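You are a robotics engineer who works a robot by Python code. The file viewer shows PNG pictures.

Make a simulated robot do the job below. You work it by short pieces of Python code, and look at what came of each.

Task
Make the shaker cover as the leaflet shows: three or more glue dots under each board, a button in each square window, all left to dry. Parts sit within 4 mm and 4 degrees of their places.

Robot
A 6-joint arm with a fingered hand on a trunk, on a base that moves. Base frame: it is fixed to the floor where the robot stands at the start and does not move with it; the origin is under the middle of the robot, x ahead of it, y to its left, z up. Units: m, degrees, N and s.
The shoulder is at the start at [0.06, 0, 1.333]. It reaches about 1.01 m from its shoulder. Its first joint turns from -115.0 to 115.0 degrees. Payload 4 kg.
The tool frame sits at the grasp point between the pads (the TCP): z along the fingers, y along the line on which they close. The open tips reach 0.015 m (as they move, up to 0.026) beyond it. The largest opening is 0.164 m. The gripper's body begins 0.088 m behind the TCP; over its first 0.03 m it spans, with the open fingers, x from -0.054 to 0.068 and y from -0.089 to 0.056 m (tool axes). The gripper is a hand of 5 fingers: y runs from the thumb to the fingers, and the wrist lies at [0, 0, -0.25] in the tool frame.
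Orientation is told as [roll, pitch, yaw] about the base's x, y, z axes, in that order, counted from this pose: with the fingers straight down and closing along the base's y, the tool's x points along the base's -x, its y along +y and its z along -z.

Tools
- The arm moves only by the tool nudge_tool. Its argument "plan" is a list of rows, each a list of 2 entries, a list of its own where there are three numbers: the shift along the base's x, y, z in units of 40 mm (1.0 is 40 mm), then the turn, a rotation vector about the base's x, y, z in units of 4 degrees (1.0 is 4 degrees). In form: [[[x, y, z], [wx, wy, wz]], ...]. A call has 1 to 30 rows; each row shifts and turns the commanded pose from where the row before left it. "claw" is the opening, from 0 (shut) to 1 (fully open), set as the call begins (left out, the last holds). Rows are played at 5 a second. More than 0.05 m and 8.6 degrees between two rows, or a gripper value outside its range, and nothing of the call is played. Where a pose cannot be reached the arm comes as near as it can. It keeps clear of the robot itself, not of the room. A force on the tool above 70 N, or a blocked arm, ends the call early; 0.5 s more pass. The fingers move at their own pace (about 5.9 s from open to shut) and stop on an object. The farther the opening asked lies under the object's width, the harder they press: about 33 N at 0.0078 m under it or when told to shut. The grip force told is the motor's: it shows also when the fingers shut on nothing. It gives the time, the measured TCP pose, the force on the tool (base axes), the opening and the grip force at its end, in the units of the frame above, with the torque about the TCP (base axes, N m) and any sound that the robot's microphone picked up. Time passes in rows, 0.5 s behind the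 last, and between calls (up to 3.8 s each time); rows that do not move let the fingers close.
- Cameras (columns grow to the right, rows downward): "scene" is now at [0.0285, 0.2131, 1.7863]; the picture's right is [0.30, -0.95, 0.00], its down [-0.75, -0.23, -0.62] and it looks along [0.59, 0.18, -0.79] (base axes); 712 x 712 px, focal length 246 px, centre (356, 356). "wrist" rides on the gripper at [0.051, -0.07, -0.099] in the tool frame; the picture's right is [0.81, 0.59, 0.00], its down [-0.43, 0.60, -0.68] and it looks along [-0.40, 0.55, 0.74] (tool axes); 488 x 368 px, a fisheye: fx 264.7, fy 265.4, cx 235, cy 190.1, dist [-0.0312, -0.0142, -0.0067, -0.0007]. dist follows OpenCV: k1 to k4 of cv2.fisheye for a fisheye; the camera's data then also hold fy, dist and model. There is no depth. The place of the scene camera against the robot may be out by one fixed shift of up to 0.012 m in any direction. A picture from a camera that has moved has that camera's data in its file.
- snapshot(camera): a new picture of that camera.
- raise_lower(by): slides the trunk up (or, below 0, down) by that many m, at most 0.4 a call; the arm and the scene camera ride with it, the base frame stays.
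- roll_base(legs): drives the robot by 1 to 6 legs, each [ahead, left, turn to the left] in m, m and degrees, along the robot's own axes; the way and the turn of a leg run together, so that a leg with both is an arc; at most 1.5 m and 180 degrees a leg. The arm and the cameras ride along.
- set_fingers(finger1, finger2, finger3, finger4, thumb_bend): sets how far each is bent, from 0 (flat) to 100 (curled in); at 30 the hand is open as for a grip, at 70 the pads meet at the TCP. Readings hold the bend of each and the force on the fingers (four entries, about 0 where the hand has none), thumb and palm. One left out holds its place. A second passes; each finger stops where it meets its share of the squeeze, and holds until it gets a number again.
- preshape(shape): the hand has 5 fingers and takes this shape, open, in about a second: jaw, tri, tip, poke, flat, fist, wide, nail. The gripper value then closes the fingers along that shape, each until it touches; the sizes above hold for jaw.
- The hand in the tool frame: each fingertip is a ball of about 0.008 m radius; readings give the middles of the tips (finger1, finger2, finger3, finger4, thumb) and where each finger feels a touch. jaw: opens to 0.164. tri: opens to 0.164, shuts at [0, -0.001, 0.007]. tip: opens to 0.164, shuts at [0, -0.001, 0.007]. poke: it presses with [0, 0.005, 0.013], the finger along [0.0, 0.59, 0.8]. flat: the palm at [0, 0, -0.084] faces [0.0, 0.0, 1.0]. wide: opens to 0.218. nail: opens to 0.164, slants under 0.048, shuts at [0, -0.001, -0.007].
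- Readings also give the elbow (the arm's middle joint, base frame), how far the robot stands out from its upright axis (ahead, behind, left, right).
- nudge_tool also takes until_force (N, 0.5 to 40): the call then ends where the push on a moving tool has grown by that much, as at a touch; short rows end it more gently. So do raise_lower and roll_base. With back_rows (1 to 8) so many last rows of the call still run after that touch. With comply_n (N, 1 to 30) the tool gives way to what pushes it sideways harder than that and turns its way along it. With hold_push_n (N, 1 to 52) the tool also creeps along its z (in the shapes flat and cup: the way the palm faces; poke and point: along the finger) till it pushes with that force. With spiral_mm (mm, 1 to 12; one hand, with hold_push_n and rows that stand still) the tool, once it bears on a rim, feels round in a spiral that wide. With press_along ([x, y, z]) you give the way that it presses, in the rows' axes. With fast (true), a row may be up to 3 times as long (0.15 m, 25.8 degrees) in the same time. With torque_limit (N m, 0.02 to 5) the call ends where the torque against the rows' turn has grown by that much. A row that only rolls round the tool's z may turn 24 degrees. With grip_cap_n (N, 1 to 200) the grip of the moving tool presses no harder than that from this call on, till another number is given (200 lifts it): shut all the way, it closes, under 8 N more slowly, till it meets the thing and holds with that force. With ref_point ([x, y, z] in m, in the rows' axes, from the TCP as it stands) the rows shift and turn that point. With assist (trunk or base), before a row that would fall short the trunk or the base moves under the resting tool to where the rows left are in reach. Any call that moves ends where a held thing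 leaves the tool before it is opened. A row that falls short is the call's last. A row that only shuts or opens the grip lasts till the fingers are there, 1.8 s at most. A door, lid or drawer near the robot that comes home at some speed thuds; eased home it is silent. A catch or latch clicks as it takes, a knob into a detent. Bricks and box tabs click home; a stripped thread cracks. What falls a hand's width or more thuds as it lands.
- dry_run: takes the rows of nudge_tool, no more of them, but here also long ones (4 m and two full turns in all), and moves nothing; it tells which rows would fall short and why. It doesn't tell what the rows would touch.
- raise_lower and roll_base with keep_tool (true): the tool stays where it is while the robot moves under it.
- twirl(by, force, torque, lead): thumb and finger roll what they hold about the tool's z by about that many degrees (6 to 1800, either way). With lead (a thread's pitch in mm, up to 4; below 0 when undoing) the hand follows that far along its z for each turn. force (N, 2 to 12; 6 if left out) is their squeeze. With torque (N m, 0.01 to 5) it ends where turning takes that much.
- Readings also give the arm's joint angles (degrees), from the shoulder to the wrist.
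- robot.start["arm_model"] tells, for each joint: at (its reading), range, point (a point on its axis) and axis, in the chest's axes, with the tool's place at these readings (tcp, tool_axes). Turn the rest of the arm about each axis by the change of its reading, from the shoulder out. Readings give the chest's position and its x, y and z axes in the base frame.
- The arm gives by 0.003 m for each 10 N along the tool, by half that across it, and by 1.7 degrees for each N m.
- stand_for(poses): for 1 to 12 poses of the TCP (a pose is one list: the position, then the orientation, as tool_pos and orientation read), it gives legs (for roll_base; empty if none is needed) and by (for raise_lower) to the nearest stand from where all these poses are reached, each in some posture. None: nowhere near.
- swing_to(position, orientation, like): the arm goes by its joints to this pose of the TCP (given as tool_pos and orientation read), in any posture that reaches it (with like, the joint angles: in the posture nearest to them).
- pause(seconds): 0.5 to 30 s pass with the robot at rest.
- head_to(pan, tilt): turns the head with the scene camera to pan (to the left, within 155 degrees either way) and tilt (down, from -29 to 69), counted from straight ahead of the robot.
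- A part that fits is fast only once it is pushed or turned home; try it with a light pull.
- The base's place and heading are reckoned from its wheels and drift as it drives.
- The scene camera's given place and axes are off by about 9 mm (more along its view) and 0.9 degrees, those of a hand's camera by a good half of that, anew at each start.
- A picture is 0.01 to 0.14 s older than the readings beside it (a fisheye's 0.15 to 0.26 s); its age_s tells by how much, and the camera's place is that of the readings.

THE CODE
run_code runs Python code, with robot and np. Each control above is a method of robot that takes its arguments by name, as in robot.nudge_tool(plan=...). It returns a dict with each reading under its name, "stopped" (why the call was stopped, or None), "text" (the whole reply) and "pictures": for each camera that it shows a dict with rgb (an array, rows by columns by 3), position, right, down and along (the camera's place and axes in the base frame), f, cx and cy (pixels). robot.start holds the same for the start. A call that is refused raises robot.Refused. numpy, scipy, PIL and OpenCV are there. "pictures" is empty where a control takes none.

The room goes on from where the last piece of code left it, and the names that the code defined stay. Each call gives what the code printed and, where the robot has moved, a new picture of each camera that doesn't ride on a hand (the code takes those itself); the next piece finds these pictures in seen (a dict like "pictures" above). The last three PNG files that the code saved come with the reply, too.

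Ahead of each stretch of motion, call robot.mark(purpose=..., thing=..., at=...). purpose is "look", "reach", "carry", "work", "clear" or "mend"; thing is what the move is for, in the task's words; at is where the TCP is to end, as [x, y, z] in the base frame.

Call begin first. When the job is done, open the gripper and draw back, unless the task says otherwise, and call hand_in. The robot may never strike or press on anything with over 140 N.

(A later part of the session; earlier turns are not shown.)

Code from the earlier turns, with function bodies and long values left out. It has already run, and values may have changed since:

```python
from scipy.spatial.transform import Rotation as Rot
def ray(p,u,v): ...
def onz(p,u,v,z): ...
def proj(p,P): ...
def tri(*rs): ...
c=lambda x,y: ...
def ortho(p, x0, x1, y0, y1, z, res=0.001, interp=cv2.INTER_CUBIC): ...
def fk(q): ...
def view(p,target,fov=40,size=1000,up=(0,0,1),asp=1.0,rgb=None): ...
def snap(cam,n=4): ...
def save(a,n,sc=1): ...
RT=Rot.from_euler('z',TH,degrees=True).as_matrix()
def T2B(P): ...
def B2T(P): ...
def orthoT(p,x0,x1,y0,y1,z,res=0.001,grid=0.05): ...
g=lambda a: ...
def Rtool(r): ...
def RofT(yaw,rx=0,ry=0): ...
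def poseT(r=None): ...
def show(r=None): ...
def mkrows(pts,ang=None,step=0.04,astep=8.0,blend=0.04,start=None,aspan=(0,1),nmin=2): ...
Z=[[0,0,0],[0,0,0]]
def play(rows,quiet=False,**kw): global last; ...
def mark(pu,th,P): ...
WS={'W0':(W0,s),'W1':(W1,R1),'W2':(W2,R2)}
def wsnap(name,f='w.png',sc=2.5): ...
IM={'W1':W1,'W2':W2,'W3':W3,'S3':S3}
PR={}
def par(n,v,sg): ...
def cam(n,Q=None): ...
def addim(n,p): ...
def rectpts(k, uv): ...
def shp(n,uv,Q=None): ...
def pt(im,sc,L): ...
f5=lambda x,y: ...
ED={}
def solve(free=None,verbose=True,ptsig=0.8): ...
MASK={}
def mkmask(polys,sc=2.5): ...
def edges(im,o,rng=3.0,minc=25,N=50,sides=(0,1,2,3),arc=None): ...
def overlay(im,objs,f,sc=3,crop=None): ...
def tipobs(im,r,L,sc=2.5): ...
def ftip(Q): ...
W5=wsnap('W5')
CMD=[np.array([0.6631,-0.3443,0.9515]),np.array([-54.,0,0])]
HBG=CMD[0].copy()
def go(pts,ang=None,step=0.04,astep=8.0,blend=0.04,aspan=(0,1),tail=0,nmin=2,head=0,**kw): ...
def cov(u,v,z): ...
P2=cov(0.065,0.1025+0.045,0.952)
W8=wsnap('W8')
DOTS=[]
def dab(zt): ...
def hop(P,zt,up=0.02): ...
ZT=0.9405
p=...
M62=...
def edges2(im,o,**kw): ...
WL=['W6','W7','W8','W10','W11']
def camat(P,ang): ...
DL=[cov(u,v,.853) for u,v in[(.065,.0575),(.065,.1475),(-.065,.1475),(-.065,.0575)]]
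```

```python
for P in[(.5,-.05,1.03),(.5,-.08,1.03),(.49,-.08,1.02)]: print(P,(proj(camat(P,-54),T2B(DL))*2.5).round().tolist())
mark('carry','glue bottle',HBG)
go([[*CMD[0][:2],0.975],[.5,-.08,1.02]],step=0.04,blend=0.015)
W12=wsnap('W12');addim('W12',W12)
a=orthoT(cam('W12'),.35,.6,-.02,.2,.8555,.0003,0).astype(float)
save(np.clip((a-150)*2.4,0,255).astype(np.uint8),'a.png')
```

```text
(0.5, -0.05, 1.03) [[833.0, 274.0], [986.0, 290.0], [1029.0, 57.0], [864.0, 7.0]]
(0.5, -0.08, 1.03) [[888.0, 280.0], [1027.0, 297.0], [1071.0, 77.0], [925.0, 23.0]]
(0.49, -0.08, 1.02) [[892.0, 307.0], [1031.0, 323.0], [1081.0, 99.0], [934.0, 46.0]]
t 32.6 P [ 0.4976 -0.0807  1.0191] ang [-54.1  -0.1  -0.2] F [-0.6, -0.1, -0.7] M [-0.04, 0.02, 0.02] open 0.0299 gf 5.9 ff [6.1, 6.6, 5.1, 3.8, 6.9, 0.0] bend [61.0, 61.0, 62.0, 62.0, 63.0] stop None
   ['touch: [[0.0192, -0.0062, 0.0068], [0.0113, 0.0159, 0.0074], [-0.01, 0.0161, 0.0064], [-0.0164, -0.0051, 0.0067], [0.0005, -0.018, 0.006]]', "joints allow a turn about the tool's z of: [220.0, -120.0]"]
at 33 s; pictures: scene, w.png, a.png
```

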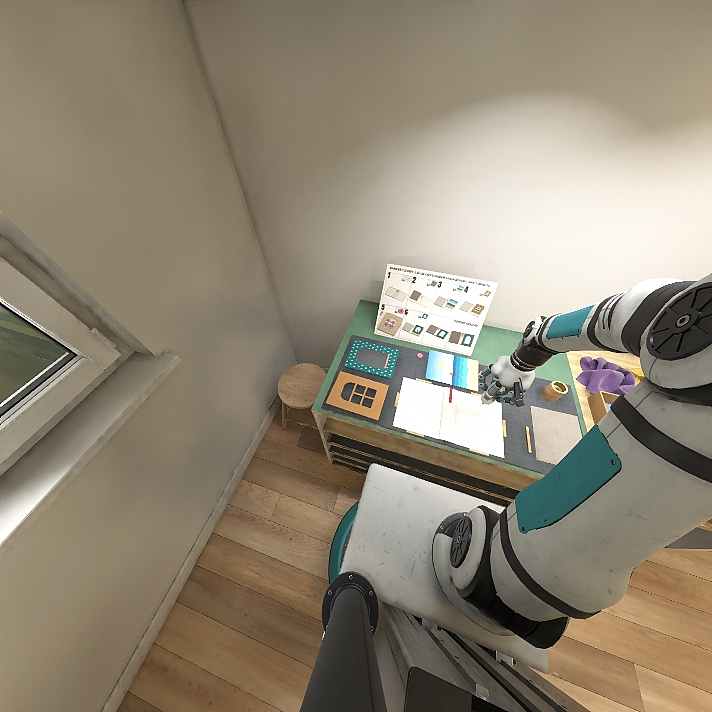

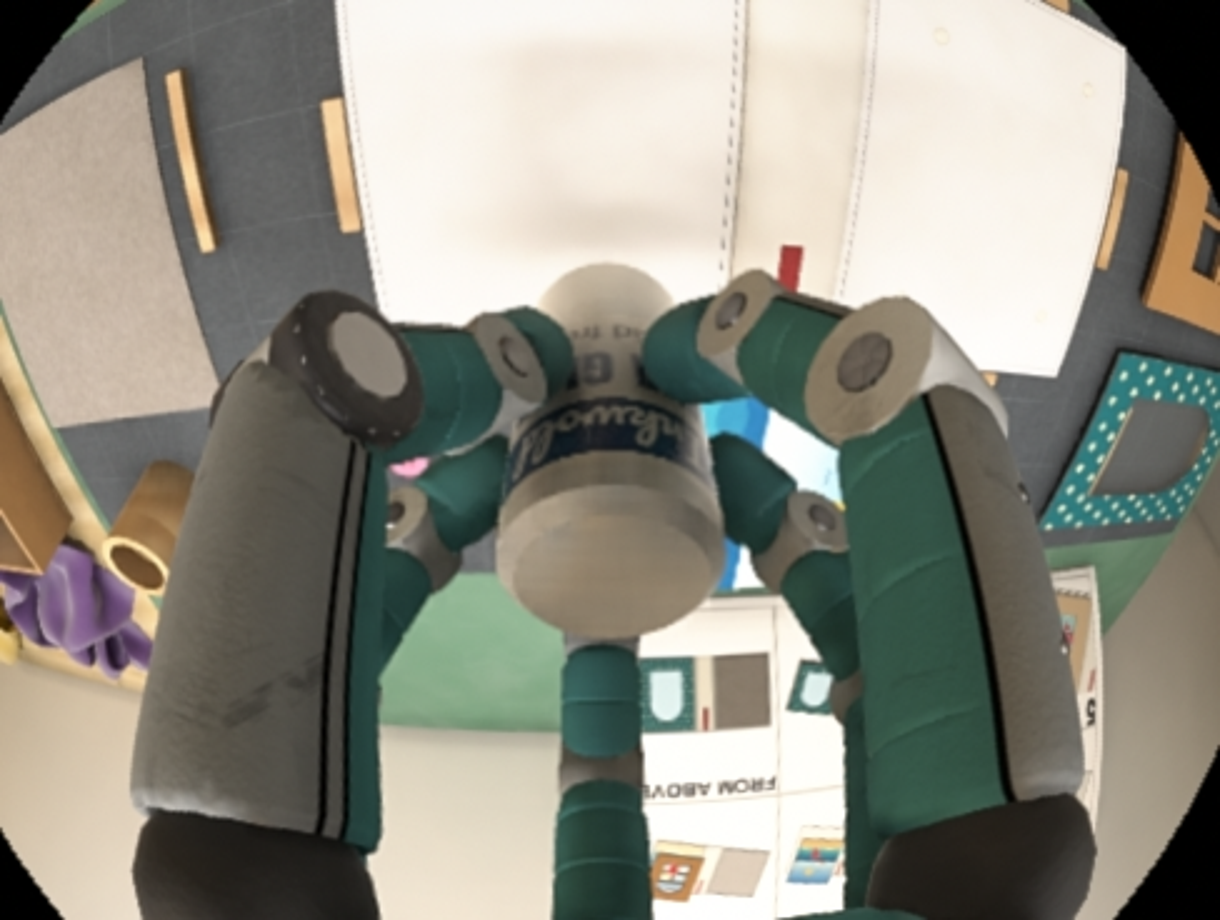

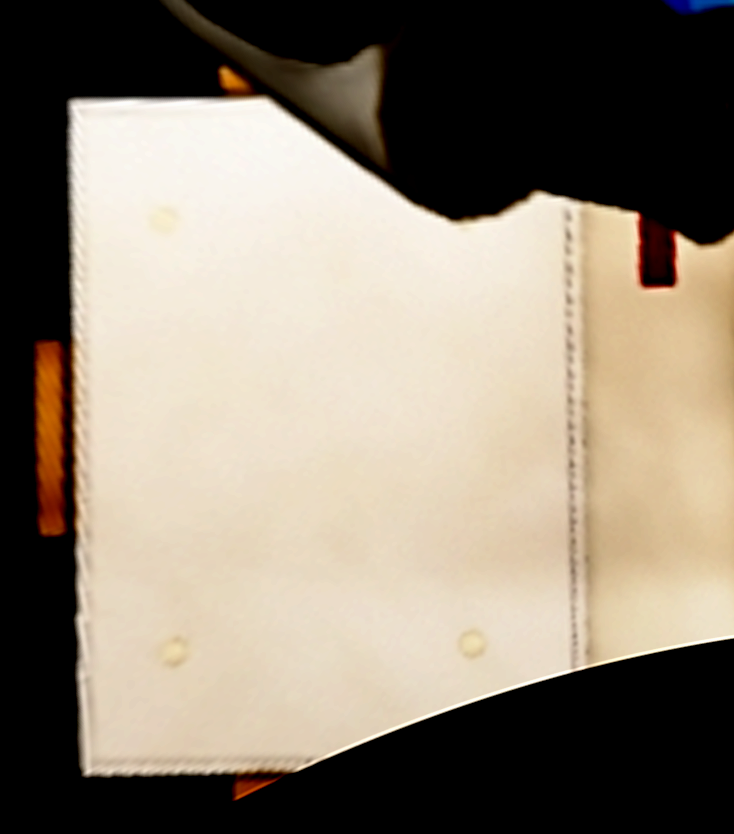

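```python
MASK['W12']=M62
for it in range(2):
    for o in['cover','grey','orange','teal']: edges2('W12',o)
    solve(['eW12','grey','cover','teal','orange'],verbose=it)
f=lambda n,x,y,sc=2.5:ray(cam(n),x/sc-.5,y/sc-.5)
def oz(n,x,y,z,sc=2.5): return B2T(onz(cam(n),x/sc-.5,y/sc-.5,z))
X,e=tri(f('W3',737,165),f('W12',205,252));print('batten end',B2T(X).round(4),e)
print([oz('W3',x,y,.859).round(4) for x,y in[(727,165),(747,165),(735,3),(757,3)]],oz('W12',171,72,.859))
X,e=tri(f('W6',419,177),f('W7',390,209),f('W8',160,242),f('W12',792,246),f('W2',562,313,2));print('ribbon end',B2T(X).round(4),np.round(e,4))
def incov(P):
    k=PR['cover'];a=np.radians(k[3]);d=np.array(P)[...,:2]-k[:2];return d@np.array([[np.cos(a),-np.sin(a)],[np.sin(a),np.cos(a)]])
for n,x,y in[('W11',489,168),('W11',970,195),('W10',693,166),('W10',212,211),('W8',683,170),('W8',207,120),('W12',735,100),('W12',346,100),('W12',872,100),('W7',485,180),('W7',67,397),('W11',300,193)]:
    print(n,incov(oz(n,x,y,.8556)).round(4))
# finger slant
c3=cam('W3');r3=WS['W3'][1];M=Rtool(r3)
for x,y in[(256,100),(195,263)]:
    o,d=f('W3',x,y);o=M.T@(o-r3['tool_pos']);d=M.T@d;print((o+d*(0.0095-o[0])/d[0]).round(4))
save(view(cam('W12'),T2B([.48,-.28,.855]),45,1300,asp=.6),'a.png')
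```

```text
grey [ 0.4983 -0.348   0.8621 -0.1449 -4.8539  0.3286  0.1946  0.1448] +- [0.0002 0.0001 0.0003 0.0739 0.2028 0.1745 0.0004 0.0002]
cover [ 0.4729  0.0026  0.8555  0.9429 -0.0008  0.001   0.2055  0.3601] +- [0.0001 0.0001 0.0001 0.0337 0.0097 0.0099 0.0002 0.0002]
teal [ 0.6174  0.3269  0.8617 90.5011 -0.0025 -0.0004  0.1972  0.1459] +- [0.0002 0.0002 0.0002 0.0766 0.01   0.01   0.0003 0.0002]
orange [ 0.4404  0.3297  0.8661 88.6589  0.0004  0.0007  0.196   0.1458] +- [0.0001 0.0002 0.0002 0.0513 0.01   0.01   0.0003 0.0001]
batten end [ 0.5035 -0.2543  0.8639] [0.0002211624136671146, 0.00022116241366705965]
[array([ 0.5049, -0.2574,  0.859 ]), array([ 0.5041, -0.249 ,  0.859 ]), array([ 0.4337, -0.2586,  0.859 ]), array([ 0.4324, -0.2499,  0.859 ])] [ 0.41448555 -0.25790033  0.859     ]
ribbon end [0.5134 0.0034 0.8615] [0.0005 0.0004 0.0005 0.0006 0.0013]
W11 [-0.0988  0.0294]
W11 [-0.0994  0.1759]
W10 [-0.0987  0.1762]
W10 [-0.0981  0.0285]
W8 [0.0355 0.1762]
W8 [0.0023 0.0278]
W12 [-0.0201 -0.0281]
W12 [-0.0279 -0.1795]
W12 [-0.0275  0.0294]
W7 [0.0356 0.0272]
W7 [ 0.0971 -0.1712]
W11 [-0.098  -0.0287]
[ 0.0095 -0.0859 -0.0184]
[ 0.0095 -0.0738 -0.0486]
at 33 s; pictures: a.png
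```

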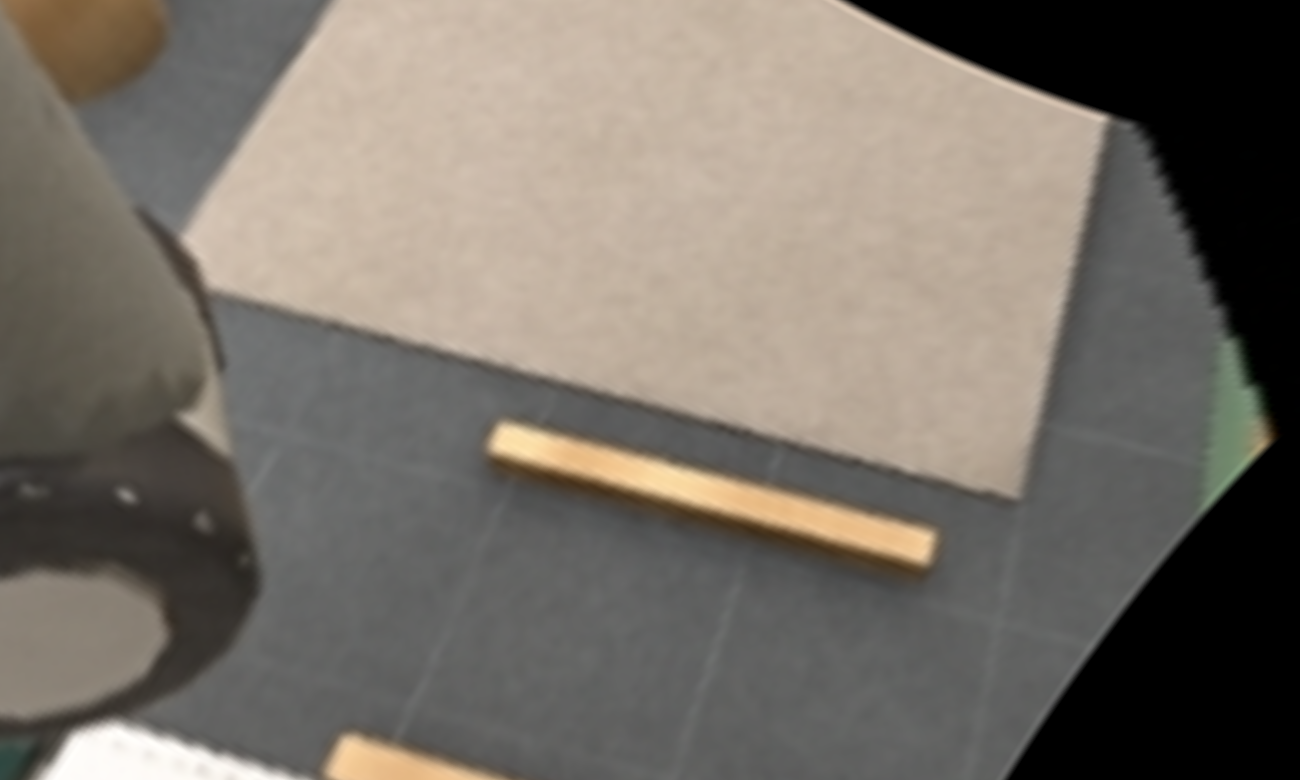

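```python
from scipy.ndimage import gaussian_filter
addim('W5',W5);MASK['W5']=M62
for it in range(2):
    for o in['cover','pic','grey','bA','bB','bC']: edges('W5',o)
    solve(['eW5'],verbose=0)
def hp(n,box,z):
    a=orthoT(cam(n),*box,z,.0005,0).astype(float).mean(2);a=np.log(a+5);a=gaussian_filter(a,1)-gaussian_filter(a,5);return np.clip(a,-.05,.05)
for pair,box in[(('W3','W12'),(.42,.51,-.238,-.2)),(('W3','W2'),(.585,.61,-.2,-.15)),(('W3','W5'),(.6,.612,-.31,-.19)),(('W3','W1'),(.52,.61,-.265,-.195))]:
    zs=np.arange(.846,.859,.0005);sc=[np.corrcoef(hp(pair[0],box,z).ravel(),hp(pair[1],box,z).ravel())[0,1] for z in zs]
    print(pair,zs[np.argmax(sc)].round(4),max(sc))
HP=np.array([0.662,-0.3441,0.9515])
mark('carry','glue bottle',HP)
go([[HP[0]-.01,HP[1]+.015,1.035],[HP[0],HP[1],1.02],[HP[0],HP[1],1.0]],step=0.04,blend=0.02)
W13=wsnap('W13');addim('W13',W13)
```

```text
('W3', 'W12') 0.854 0.5158472110375931
('W3', 'W2') 0.854 0.8515903246851761
('W3', 'W5') 0.854 0.7199878614556219
('W3', 'W1') 0.8535 0.6019560664599234
t 36.0 P [ 0.6607 -0.3444  1.    ] ang [-54.1  -0.1  -0.2] F [0.0, 0.5, -1.2] M [0.02, 0.01, -0.01] open 0.0316 gf 5.8 ff [6.3, 6.6, 5.9, 3.9, 7.6, 0.1] bend [62.0, 61.0, 62.0, 62.0, 63.0] stop None
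   ['touch: [[0.0193, -0.0055, 0.0057], [0.0122, 0.015, 0.0072], [-0.0102, 0.0158, 0.0061], [-0.017, -0.0052, 0.0061], [0.0005, -0.0184, 0.0064]]', "joints allow a turn about the tool's z of: [230.0, -100.0]"]
at 36 s; pictures: scene, w.png
```

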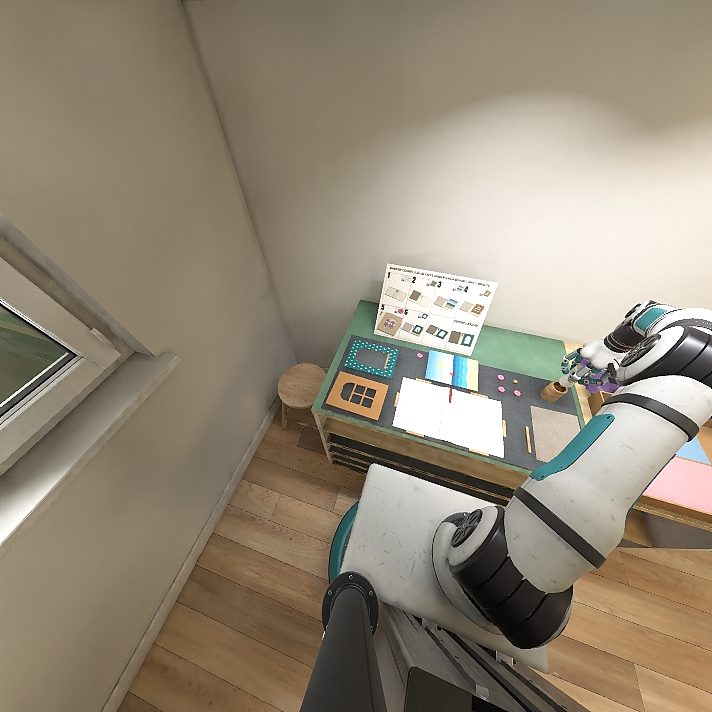

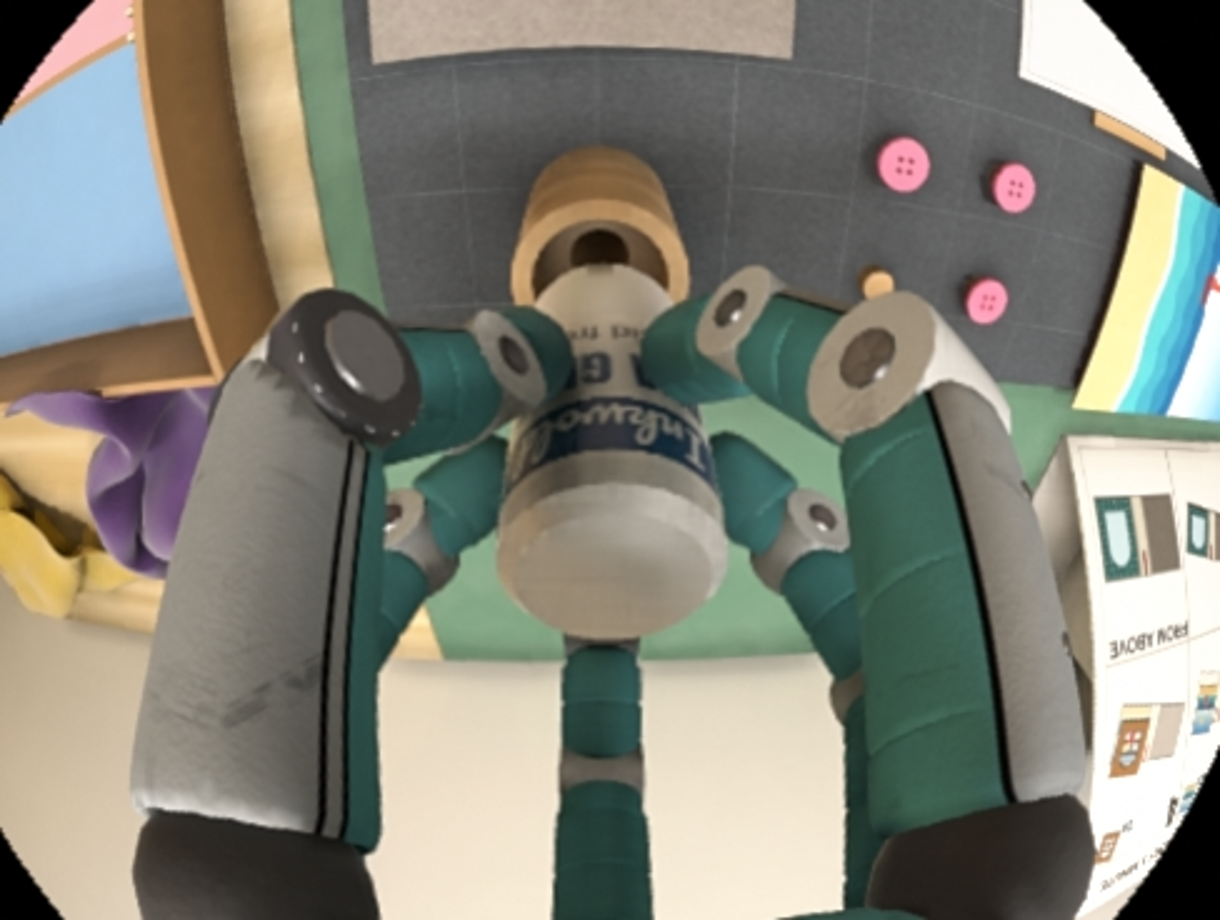

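```python
go([[HP[0]+.0005,HP[1],0.9505]],step=0.006,until_force=5)
W14=wsnap('W14')
```

```text
t 38.6 P [ 0.6614 -0.3442  0.9515] ang [-54.1  -0.1  -0.3] F [0.5, -0.4, 1.6] M [0.0, -0.03, -0.01] open 0.0317 gf 5.9 ff [5.8, 6.9, 5.5, 4.1, 7.3, 0.0] bend [62.0, 61.0, 62.0, 62.0, 63.0] stop None
   ['touch: [[0.0191, -0.0061, 0.0062], [0.012, 0.0164, 0.0071], [-0.0112, 0.0164, 0.0055], [-0.0178, -0.005, 0.0058], [0.0, -0.0183, 0.0064]]', "joints allow a turn about the tool's z of: [230.0, -100.0]"]
at 39 s; pictures: scene, w.png
```

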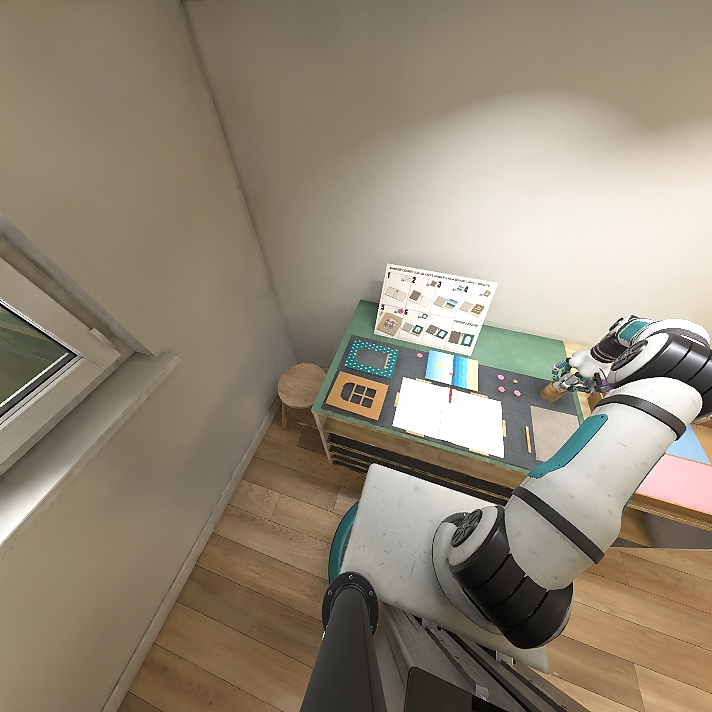

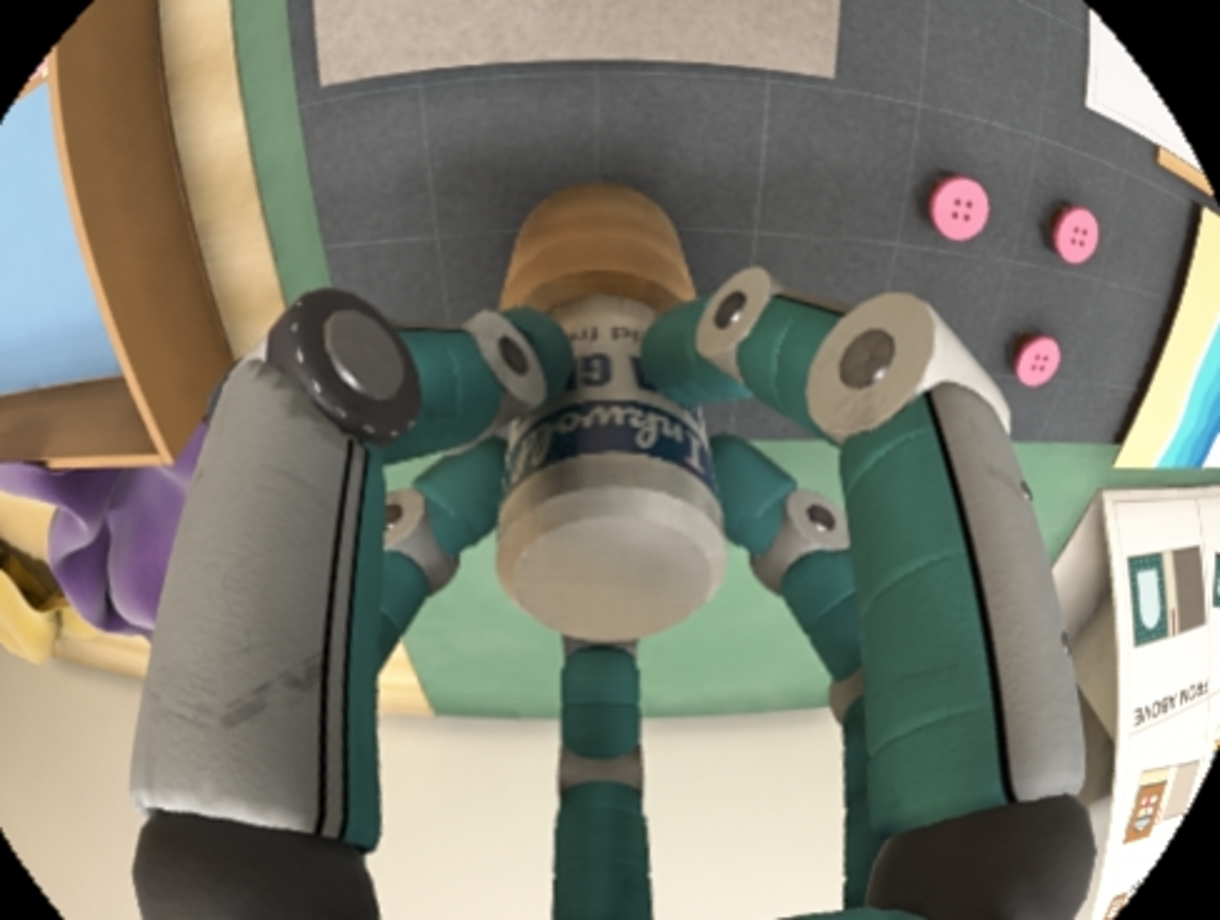

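```python
HP=np.array([0.6625,-0.3441,0.9512])
mark('clear','glue bottle',[HP[0],HP[1],1.01])
G0=np.array([0.472,-0.352,0.93])
rows=[Z]*3+mkrows([[HP[0],HP[1],1.025],[0.52,-0.345,1.025],G0],-180,step=0.035,start=CMD,aspan=(0.14,1),blend=0.035)
print(len(rows))
play(rows[:8],claw=1.0,quiet=True) if False else None
mark('reach','grey board',G0)
play(rows,claw=1.0);CMD[:]=[G0,np.array([-180.,0,0])]
last=robot.preshape(shape='tri');show();print(last['fingertips'])
last=robot.set_fingers(thumb_bend=22);show();print(last['fingertips'])
W15=wsnap('W15');addim('W15',W15)
```

```text
24
t 46.5 P [ 0.4713 -0.3531  0.9297] ang [-180.1   -0.1    0.1] F [0.0, 0.0, -0.6] M [-0.01, -0.02, -0.02] open 0.1631 gf 0.0 ff [0.0, 0.0, 0.0, 0.0, 0.0, 0.1] bend [30.0, 30.0, 30.0, 30.0, 30.0] stop None
   ["joints allow a turn about the tool's z of: [120.0, -220.0]"]
t 47.4 P [ 0.4709 -0.3528  0.9298] ang [-180.    -0.1    0.1] F [0.6, -0.1, 0.5] M [0.01, 0.01, 0.01] open 0.1638 gf 0.0 ff [0.1, 0.1, 0.1, 0.0, 0.0, 0.0] bend [6.0, 30.0, 30.0, 1.0, 22.0] stop None
[[0.1102, -0.0366, -0.0085], [0.0535, 0.0725, 0.0063], [-0.0527, 0.073, 0.0071], [-0.1106, -0.0358, -0.0083], [0.0002, -0.0898, 0.0067]]
t 48.4 P [ 0.471  -0.3528  0.9299] ang [-180.    -0.1    0.1] F [0.9, 1.1, -1.0] M [-0.01, 0.01, -0.03] open 0.1129 gf 0.0 ff [0.0, 0.1, 0.1, 0.0, 0.1, 0.1] bend [0.0, 30.0, 30.0, 0.0, 27.0] stop None
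   ['mean force: [0.04, 0.26, 0.02]']
[[0.11, -0.0364, -0.0092], [0.0535, 0.0725, 0.0063], [-0.0527, 0.073, 0.0071], [-0.1132, -0.0366, -0.0107], [-0.0002, -0.1002, 0.0003]]
at 48 s; pictures: scene, w.png
```

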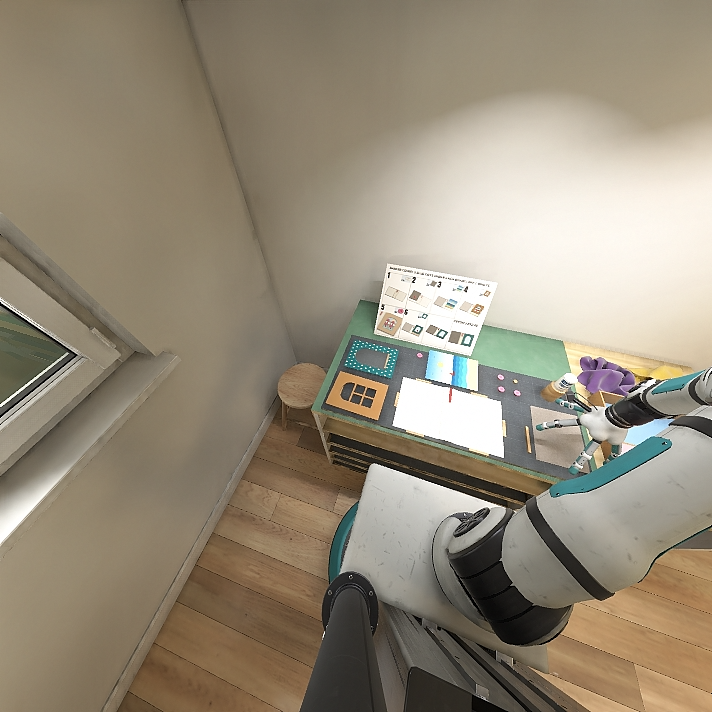

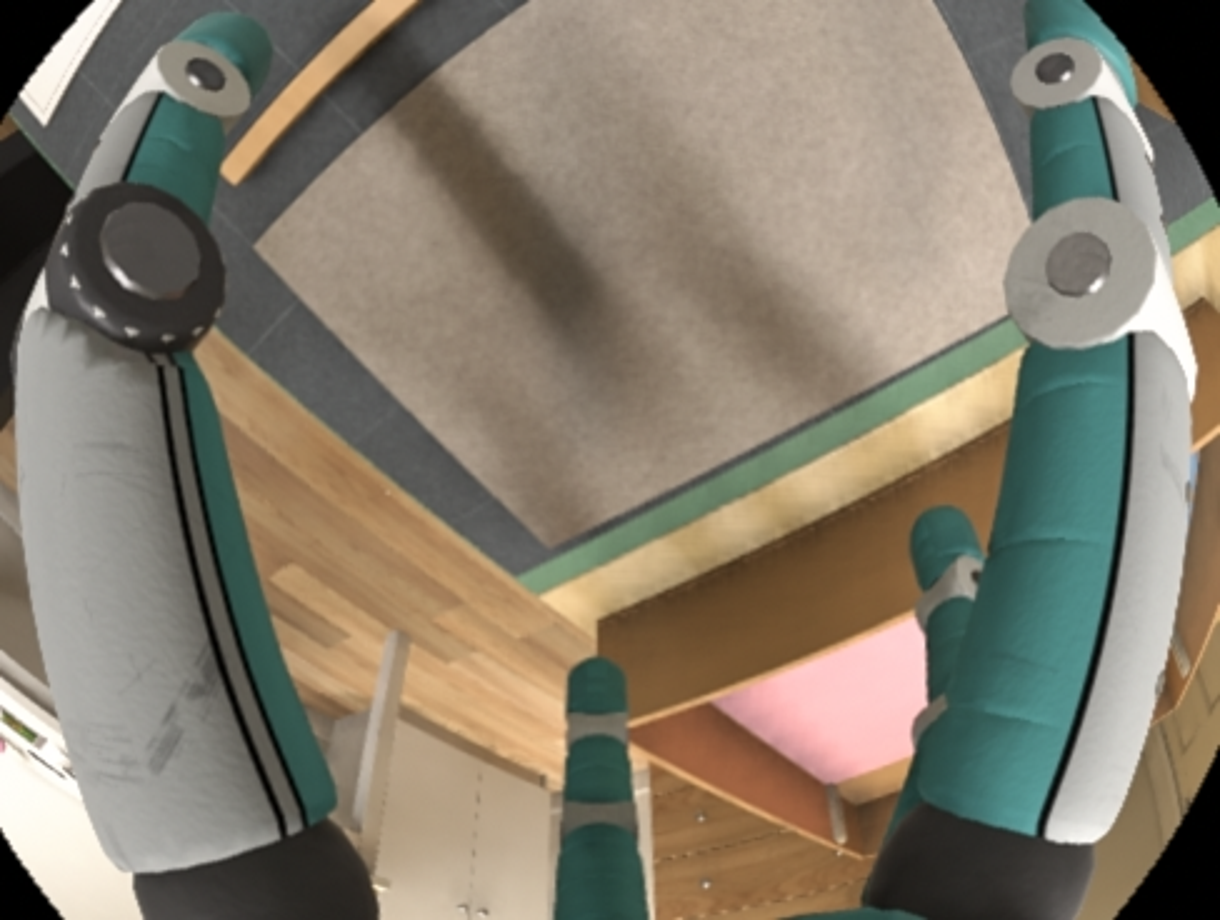

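```python
MT=mkmask([[(160,30),(230,5),(280,40),(325,80),(262,115),(225,190),(232,290),(205,380),(345,800),(385,920),(110,920),(10,500),(15,310),(75,190)],
 [(1020,0),(1100,0),(1145,90),(1200,360),(1190,520),(1110,830),(1090,920),(860,920),(905,715),(915,590),(905,530),(920,500),(985,500),(1015,350),(998,280),(1025,215),(1005,80)],
 [(563,680),(580,653),(615,653),(632,680),(652,920),(552,920)]])
MASK['W15']=MT;MASK['W13']=M62
for k in[k for k in ED if k[1]=='mat' and k[0] in('W1','W2')]: del ED[k]
for it in range(2):
    edges('W15','grey',rng=4,minc=12)
    for o in['cover','pic','grey','bA','bB','bC']: edges('W13',o)
    solve(verbose=it)
print(PR['eW15'])
overlay('W15',['grey','cover','mat'],'a.png')
print([oz('W15',x,y,.862).round(4) for x,y in[(237,184),(221,170),(420,2),(378,2)]])
print(shp('grey',[(-.5,.5),(.5,.5),(-.5,-.5),(.5,-.5)]).round(4))
```

```text
cW [-0.0021 -0.001   0.0045  0.4862 -0.0321 -0.1231  0.0008] +- [0.0003 0.0005 0.0007 0.0575 0.0526 0.0522 0.0008]
cS [ 0.0059  0.0095  0.0005 -1.0668 -0.1301 -0.6806 -0.0003] +- [0.0025 0.0024 0.0029 0.1813 0.1902 0.137  0.0028]
cover [0.4729 0.0021 0.8556 0.9662 0.     0.0013 0.2054 0.3598] +- [0.0004 0.0003 0.0007 0.0595 0.0099 0.01   0.0003 0.0003]
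pic [ 0.6632  0.0068  0.8629 90.9384  0.0018 -0.0001  0.1956  0.1461] +- [0.0004 0.0004 0.0008 0.0797 0.0099 0.01   0.0002 0.0002]
teal [ 0.6171  0.3261  0.8618 90.5167 -0.0022 -0.0004  0.1969  0.1457] +- [0.0006 0.0007 0.0008 0.096  0.01   0.01   0.0005 0.0003]
orange [ 0.4403  0.3289  0.8662 88.6661  0.0005  0.0006  0.1958  0.1457] +- [0.0005 0.0006 0.0008 0.0806 0.01   0.01   0.0005 0.0003]
grey [ 0.4981 -0.3485  0.8617 -0.0234 -4.5111  0.1038  0.1948  0.1447] +- [0.0004 0.0003 0.0008 0.0735 0.1589 0.1348 0.0003 0.0003]
mat [ 0.5447  0.0035  0.8518  0.9661  0.0009 -0.0001  0.3706  0.8794] +- [0.0019 0.0006 0.0019 0.0816 0.01   0.01   0.0033 0.0017]
bA [ 0.6287 -0.2298  0.8646  0.0109] +- [0.0004 0.0003 0.0008 0.0001]
bB [ 0.6278 -0.1748  0.8647  0.0109] +- [0.0004 0.0003 0.0008 0.0001]
bC [ 0.6829 -0.1738  0.8645  0.0109] +- [0.0004 0.0004 0.0008 0.0001]
bD [0.6976 0.1396 0.8566 0.0109] +- [0.0008 0.0007 0.0009 0.0002]
peg [ 0.6861 -0.2282  0.858   0.007 ] +- [0.0333 0.0113 0.0356 0.003 ]
btop [ 0.6608 -0.3439  0.9779  0.0194] +- [0.0011 0.0005 0.0011 0.0002]
hold [ 0.6609 -0.3443  0.9184  0.0259] +- [0.0006 0.0004 0.001  0.0002]
[-0.00042264  0.00030876 -0.00036858 -0.04751386  0.07913945 -0.10331304]
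[array([ 0.4159, -0.2599,  0.862 ]), array([ 0.4154, -0.2531,  0.862 ]), array([ 0.4865, -0.2596,  0.862 ]), array([ 0.4792, -0.252 ,  0.862 ])]
[[ 0.4007 -0.2763  0.8562]
 [ 0.5956 -0.2764  0.8558]
 [ 0.4007 -0.4206  0.8675]
 [ 0.5955 -0.4206  0.8672]]
at 48 s; pictures: a.png
```

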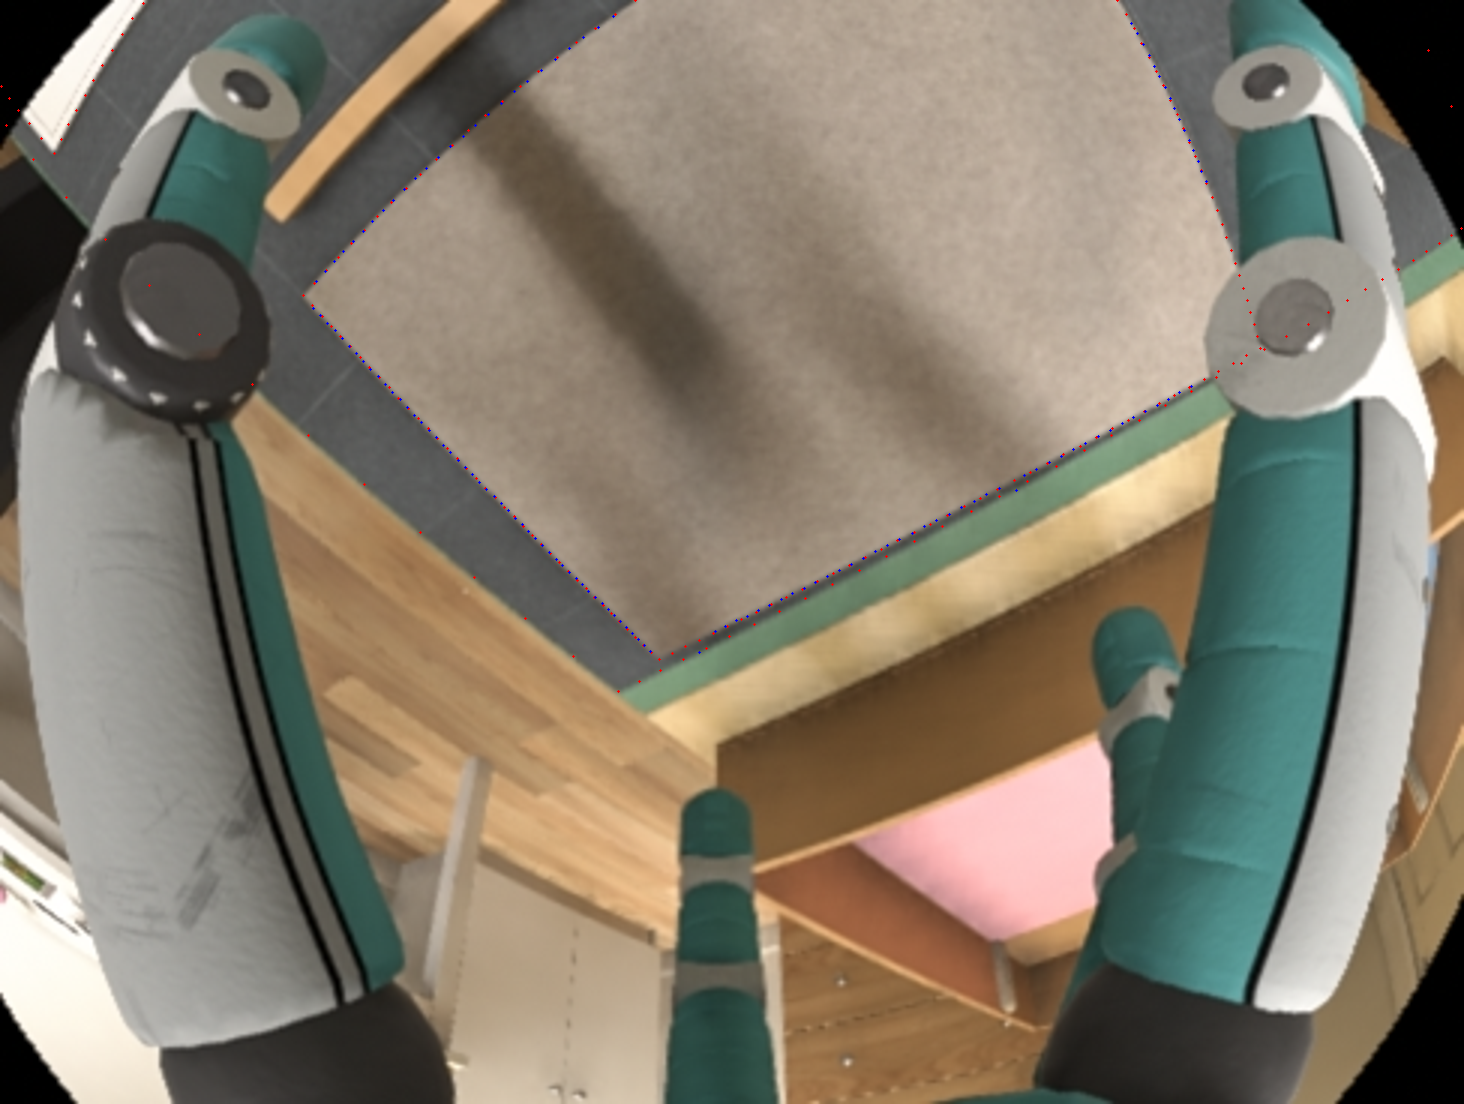

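```python
def tcp_for(Pw,pt_,ang): return np.array(Pw)-RT.T@RofT(*ang)@np.array(pt_)
def handpose(n,r=None):
    # tool pose in the table frame, corrected by the picture fit
    r=r or last;e=PR['e'+n];dR=Rot.from_rotvec(np.radians(e[3:])).as_matrix()
    o=IM[n]['position'];P=o+e[:3]+dR@(np.array(r['tool_pos'])-o)
    return B2T(P),RT.T@dR@Rtool(r)
def tipsT(n,r=None):
    r=r or last;P,M=handpose(n,r);return P+np.array(r['fingertips'])@M.T
AG=[-180,2,0];F23=[0,.073,.007]
G1=tcp_for([0.473,-0.4325,0.8708],F23,AG);print(G1)
mark('reach','grey board',G1)
go([G1+[0,-.001,.02],G1],AG,step=0.015)
W16=wsnap('W16');addim('W16',W16);MASK['W16']=MT
for it in range(2):
    edges('W16','grey',rng=4,minc=12);solve(['eW16'],verbose=0)
print(PR['eW16'],tipsT('W16').round(4))
overlay('W16',['grey','cover','mat'],'a.png')
```

```text
[ 0.473      -0.35978877  0.8803434 ]
t 49.9 P [ 0.4732 -0.3598  0.8804] ang [-180.1    1.8    0.1] F [0.2, -0.2, -0.9] M [-0.03, -0.01, 0.01] open 0.1133 gf 0.1 ff [0.1, 0.0, 0.0, 0.0, 0.0, 0.0] bend [0.0, 30.0, 30.0, 0.0, 27.0] stop None
   ["joints allow a turn about the tool's z of: [120.0, -220.0]"]
[-0.00022387  0.00080863  0.00224928 -0.09490958 -0.09212174 -0.21745773] [[ 0.5841 -0.3234  0.8927]
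 [ 0.5261 -0.4315  0.8743]
 [ 0.4199 -0.4314  0.8735]
 [ 0.36   -0.3221  0.8946]
 [ 0.4734 -0.2588  0.8854]]
at 50 s; pictures: scene, w.png, a.png
```

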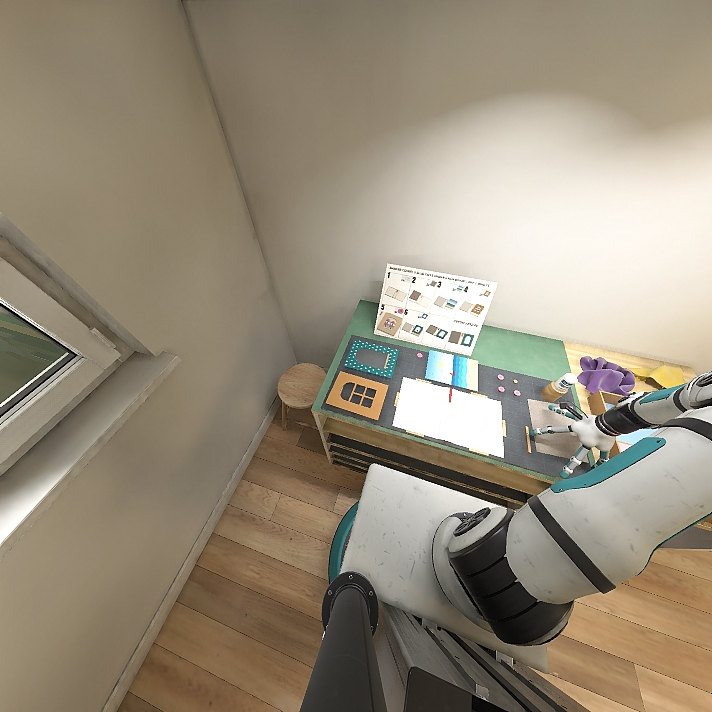

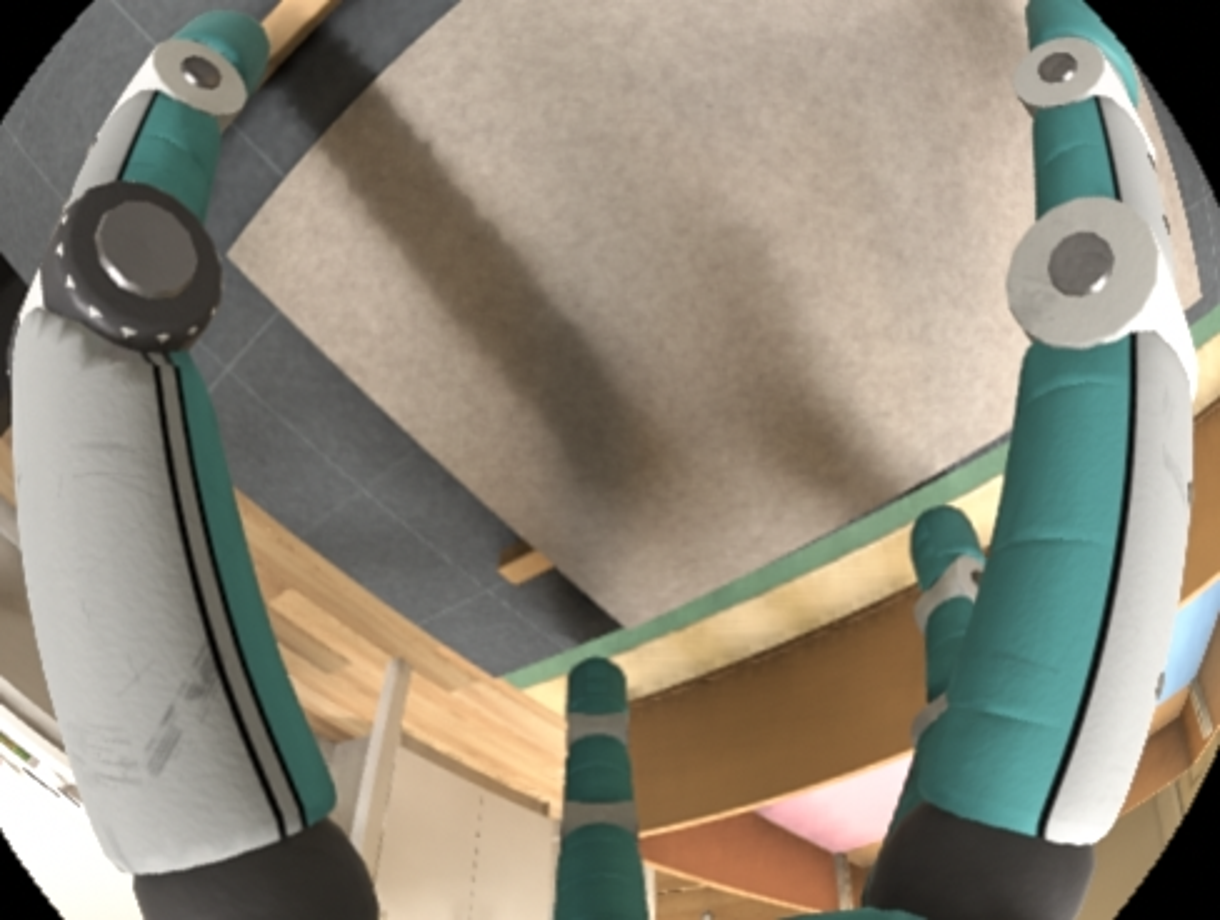

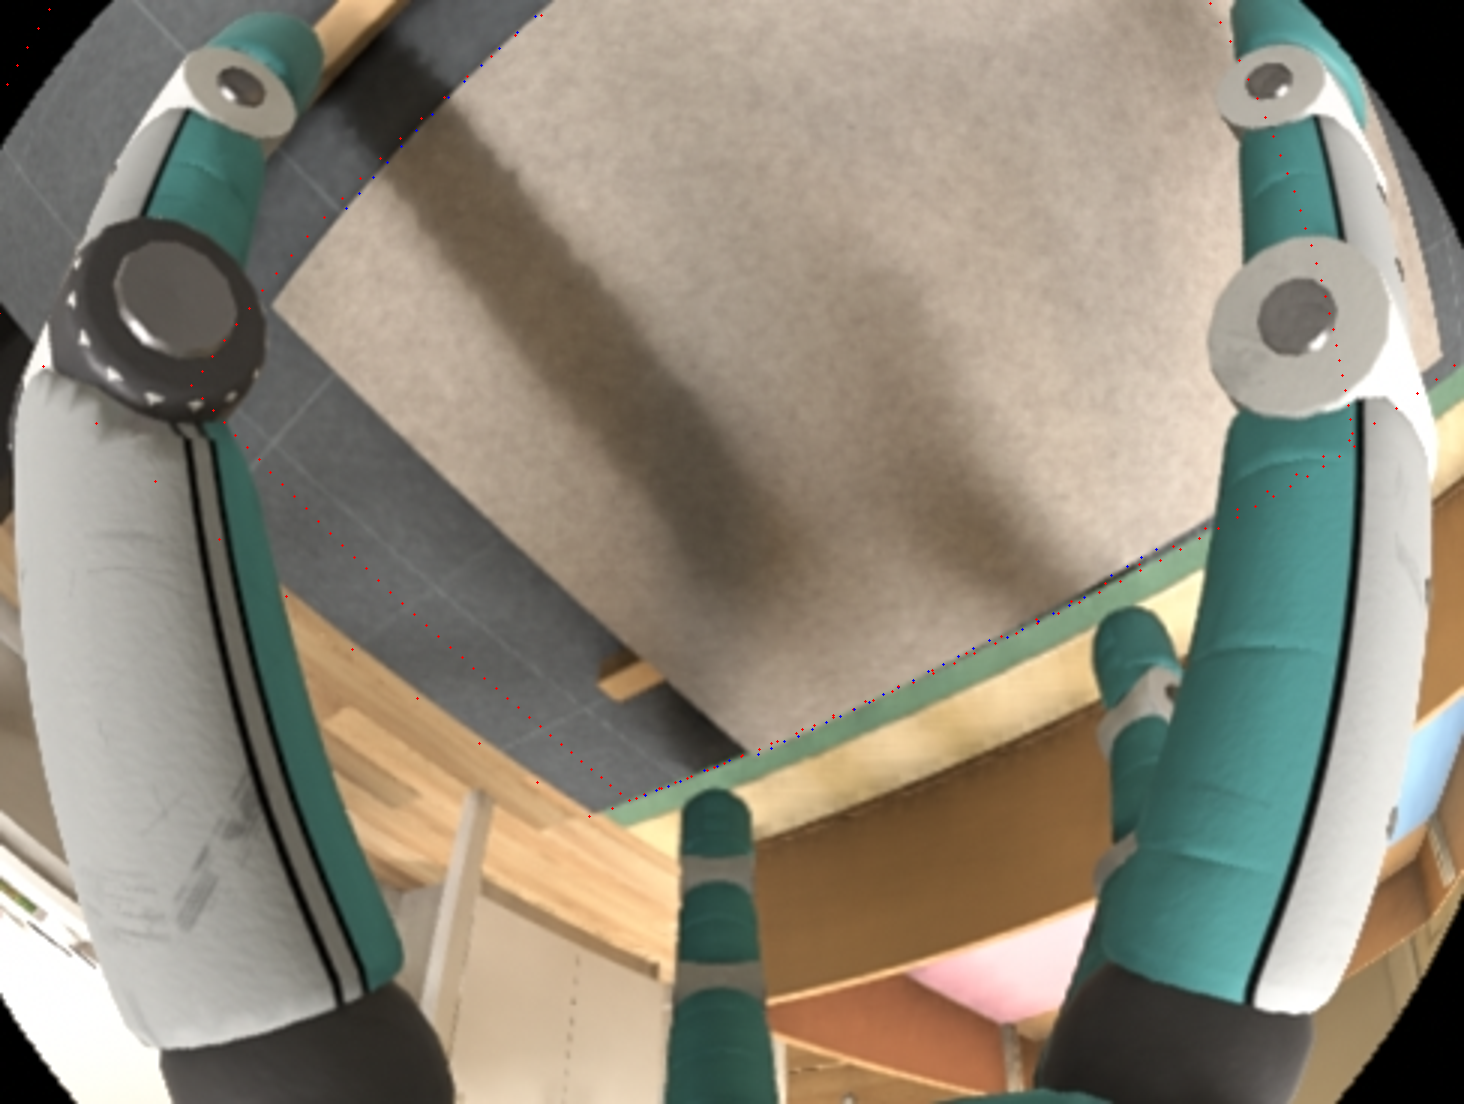

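```python
print(last['text'])
del ED[('W16','grey')];PR['eW16']=np.zeros(6)
k=PR['grey'].copy();k[0]+=.03
par('g2',k,[.05,.05,.002,10,1,.5,.0002,.0002])
pt('W16',2.5,[('g2',(-.5,.5),(227,254)),('g2',(-.5,-.5),(627,627)),('g2',(.5,-.5),(1201,297))])
solve(['g2'])
for it in range(2):
    edges('W16','g2',rng=3,minc=12);solve(['g2'],verbose=it*2)
print(shp('g2',[(-.5,.5),(.5,.5),(-.5,-.5),(.5,-.5)]).round(4));print(tipsT('W16').round(4))
print([oz('W16',x,y,.862).round(4) for x,y in[(497,571),(517,585),(556,567),(535,549)]])
overlay('W16',['g2','mat'],'a.png')
S16=snap('scene');addim('S16',S16)
save(np.vstack([orthoT(cam('S3'),0.34,0.82,-0.5,0.52,0.86,0.0007),orthoT(cam('S16'),0.34,0.82,-0.5,0.52,0.86,0.0007)]),'b.png')
```

```text
clock: 49.9
tool_pos: [0.6925, 0.0417, 0.8804]
orientation: [-1.8, -0.1, -164.5]
wrist_force: [0.2, -0.2, -0.9]
wrist_torque: [-0.03, -0.01, 0.01]
opening: 0.1133
gripper_force: 0.1
shape: fingers
bend: [0.0, 30.0, 30.0, 0.0, 27.0]
finger forces: [0.1, 0.0, 0.0, 0.0, 0.0, 0.0]
fingertips: [[0.1109, -0.0365, -0.009], [0.0535, 0.0725, 0.0063], [-0.0527, 0.073, 0.0071], [-0.1132, -0.0366, -0.0107], [-0.0002, -0.1002, 0.0003]]
joint angles: [41.8, 46.6, 0.0, 97.8, 2.2, 36.7, 46.4]
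elbow: [0.4534, 0.1544, 1.4373]
joints allow a turn about the tool's z of: [120.0, -220.0]
trunk travel left (down, up): [-0.751, 0.239]
robot x, y, heading: [0.1399, 0.2609, 15.6]
stands out: [0.595, 0.325, 0.308, 0.444]
chest position: [0.1435, 0.2619, 1.2218]
chest axes: [[0.9635, 0.2679, -0.0014], [-0.2679, 0.9635, 0.0006], [0.0015, -0.0002, 1.0]]
head pan, tilt: [17.3, 51.9]
g2 [ 0.5306 -0.347   0.8583  3.1361 -3.8641 -0.2391  0.1948  0.1447] +- [0.0007 0.0006 0.0006 0.2584 0.5511 0.3512 0.0002 0.0002]
g2 [ 0.5306 -0.3471  0.8587  3.1555 -3.9646 -0.1684  0.1948  0.1447] +- [0.0003 0.0002 0.0003 0.16   0.2512 0.1944 0.0002 0.0002]
    W16 g2 99 mean -0.00 sd 0.06
[[ 0.4293 -0.2804  0.8538]
 [ 0.6239 -0.2697  0.8536]
 [ 0.4373 -0.4245  0.8638]
 [ 0.6318 -0.4138  0.8636]]
[[ 0.5842 -0.3238  0.8903]
 [ 0.5265 -0.4322  0.8717]
 [ 0.4203 -0.4324  0.8711]
 [ 0.3601 -0.3234  0.8924]
 [ 0.4732 -0.2596  0.8832]]
[array([ 0.4219, -0.3851,  0.862 ]), array([ 0.4226, -0.3925,  0.862 ]), array([ 0.436 , -0.3926,  0.862 ]), array([ 0.4358, -0.3841,  0.862 ])]
at 50 s; pictures: a.png, b.png
```

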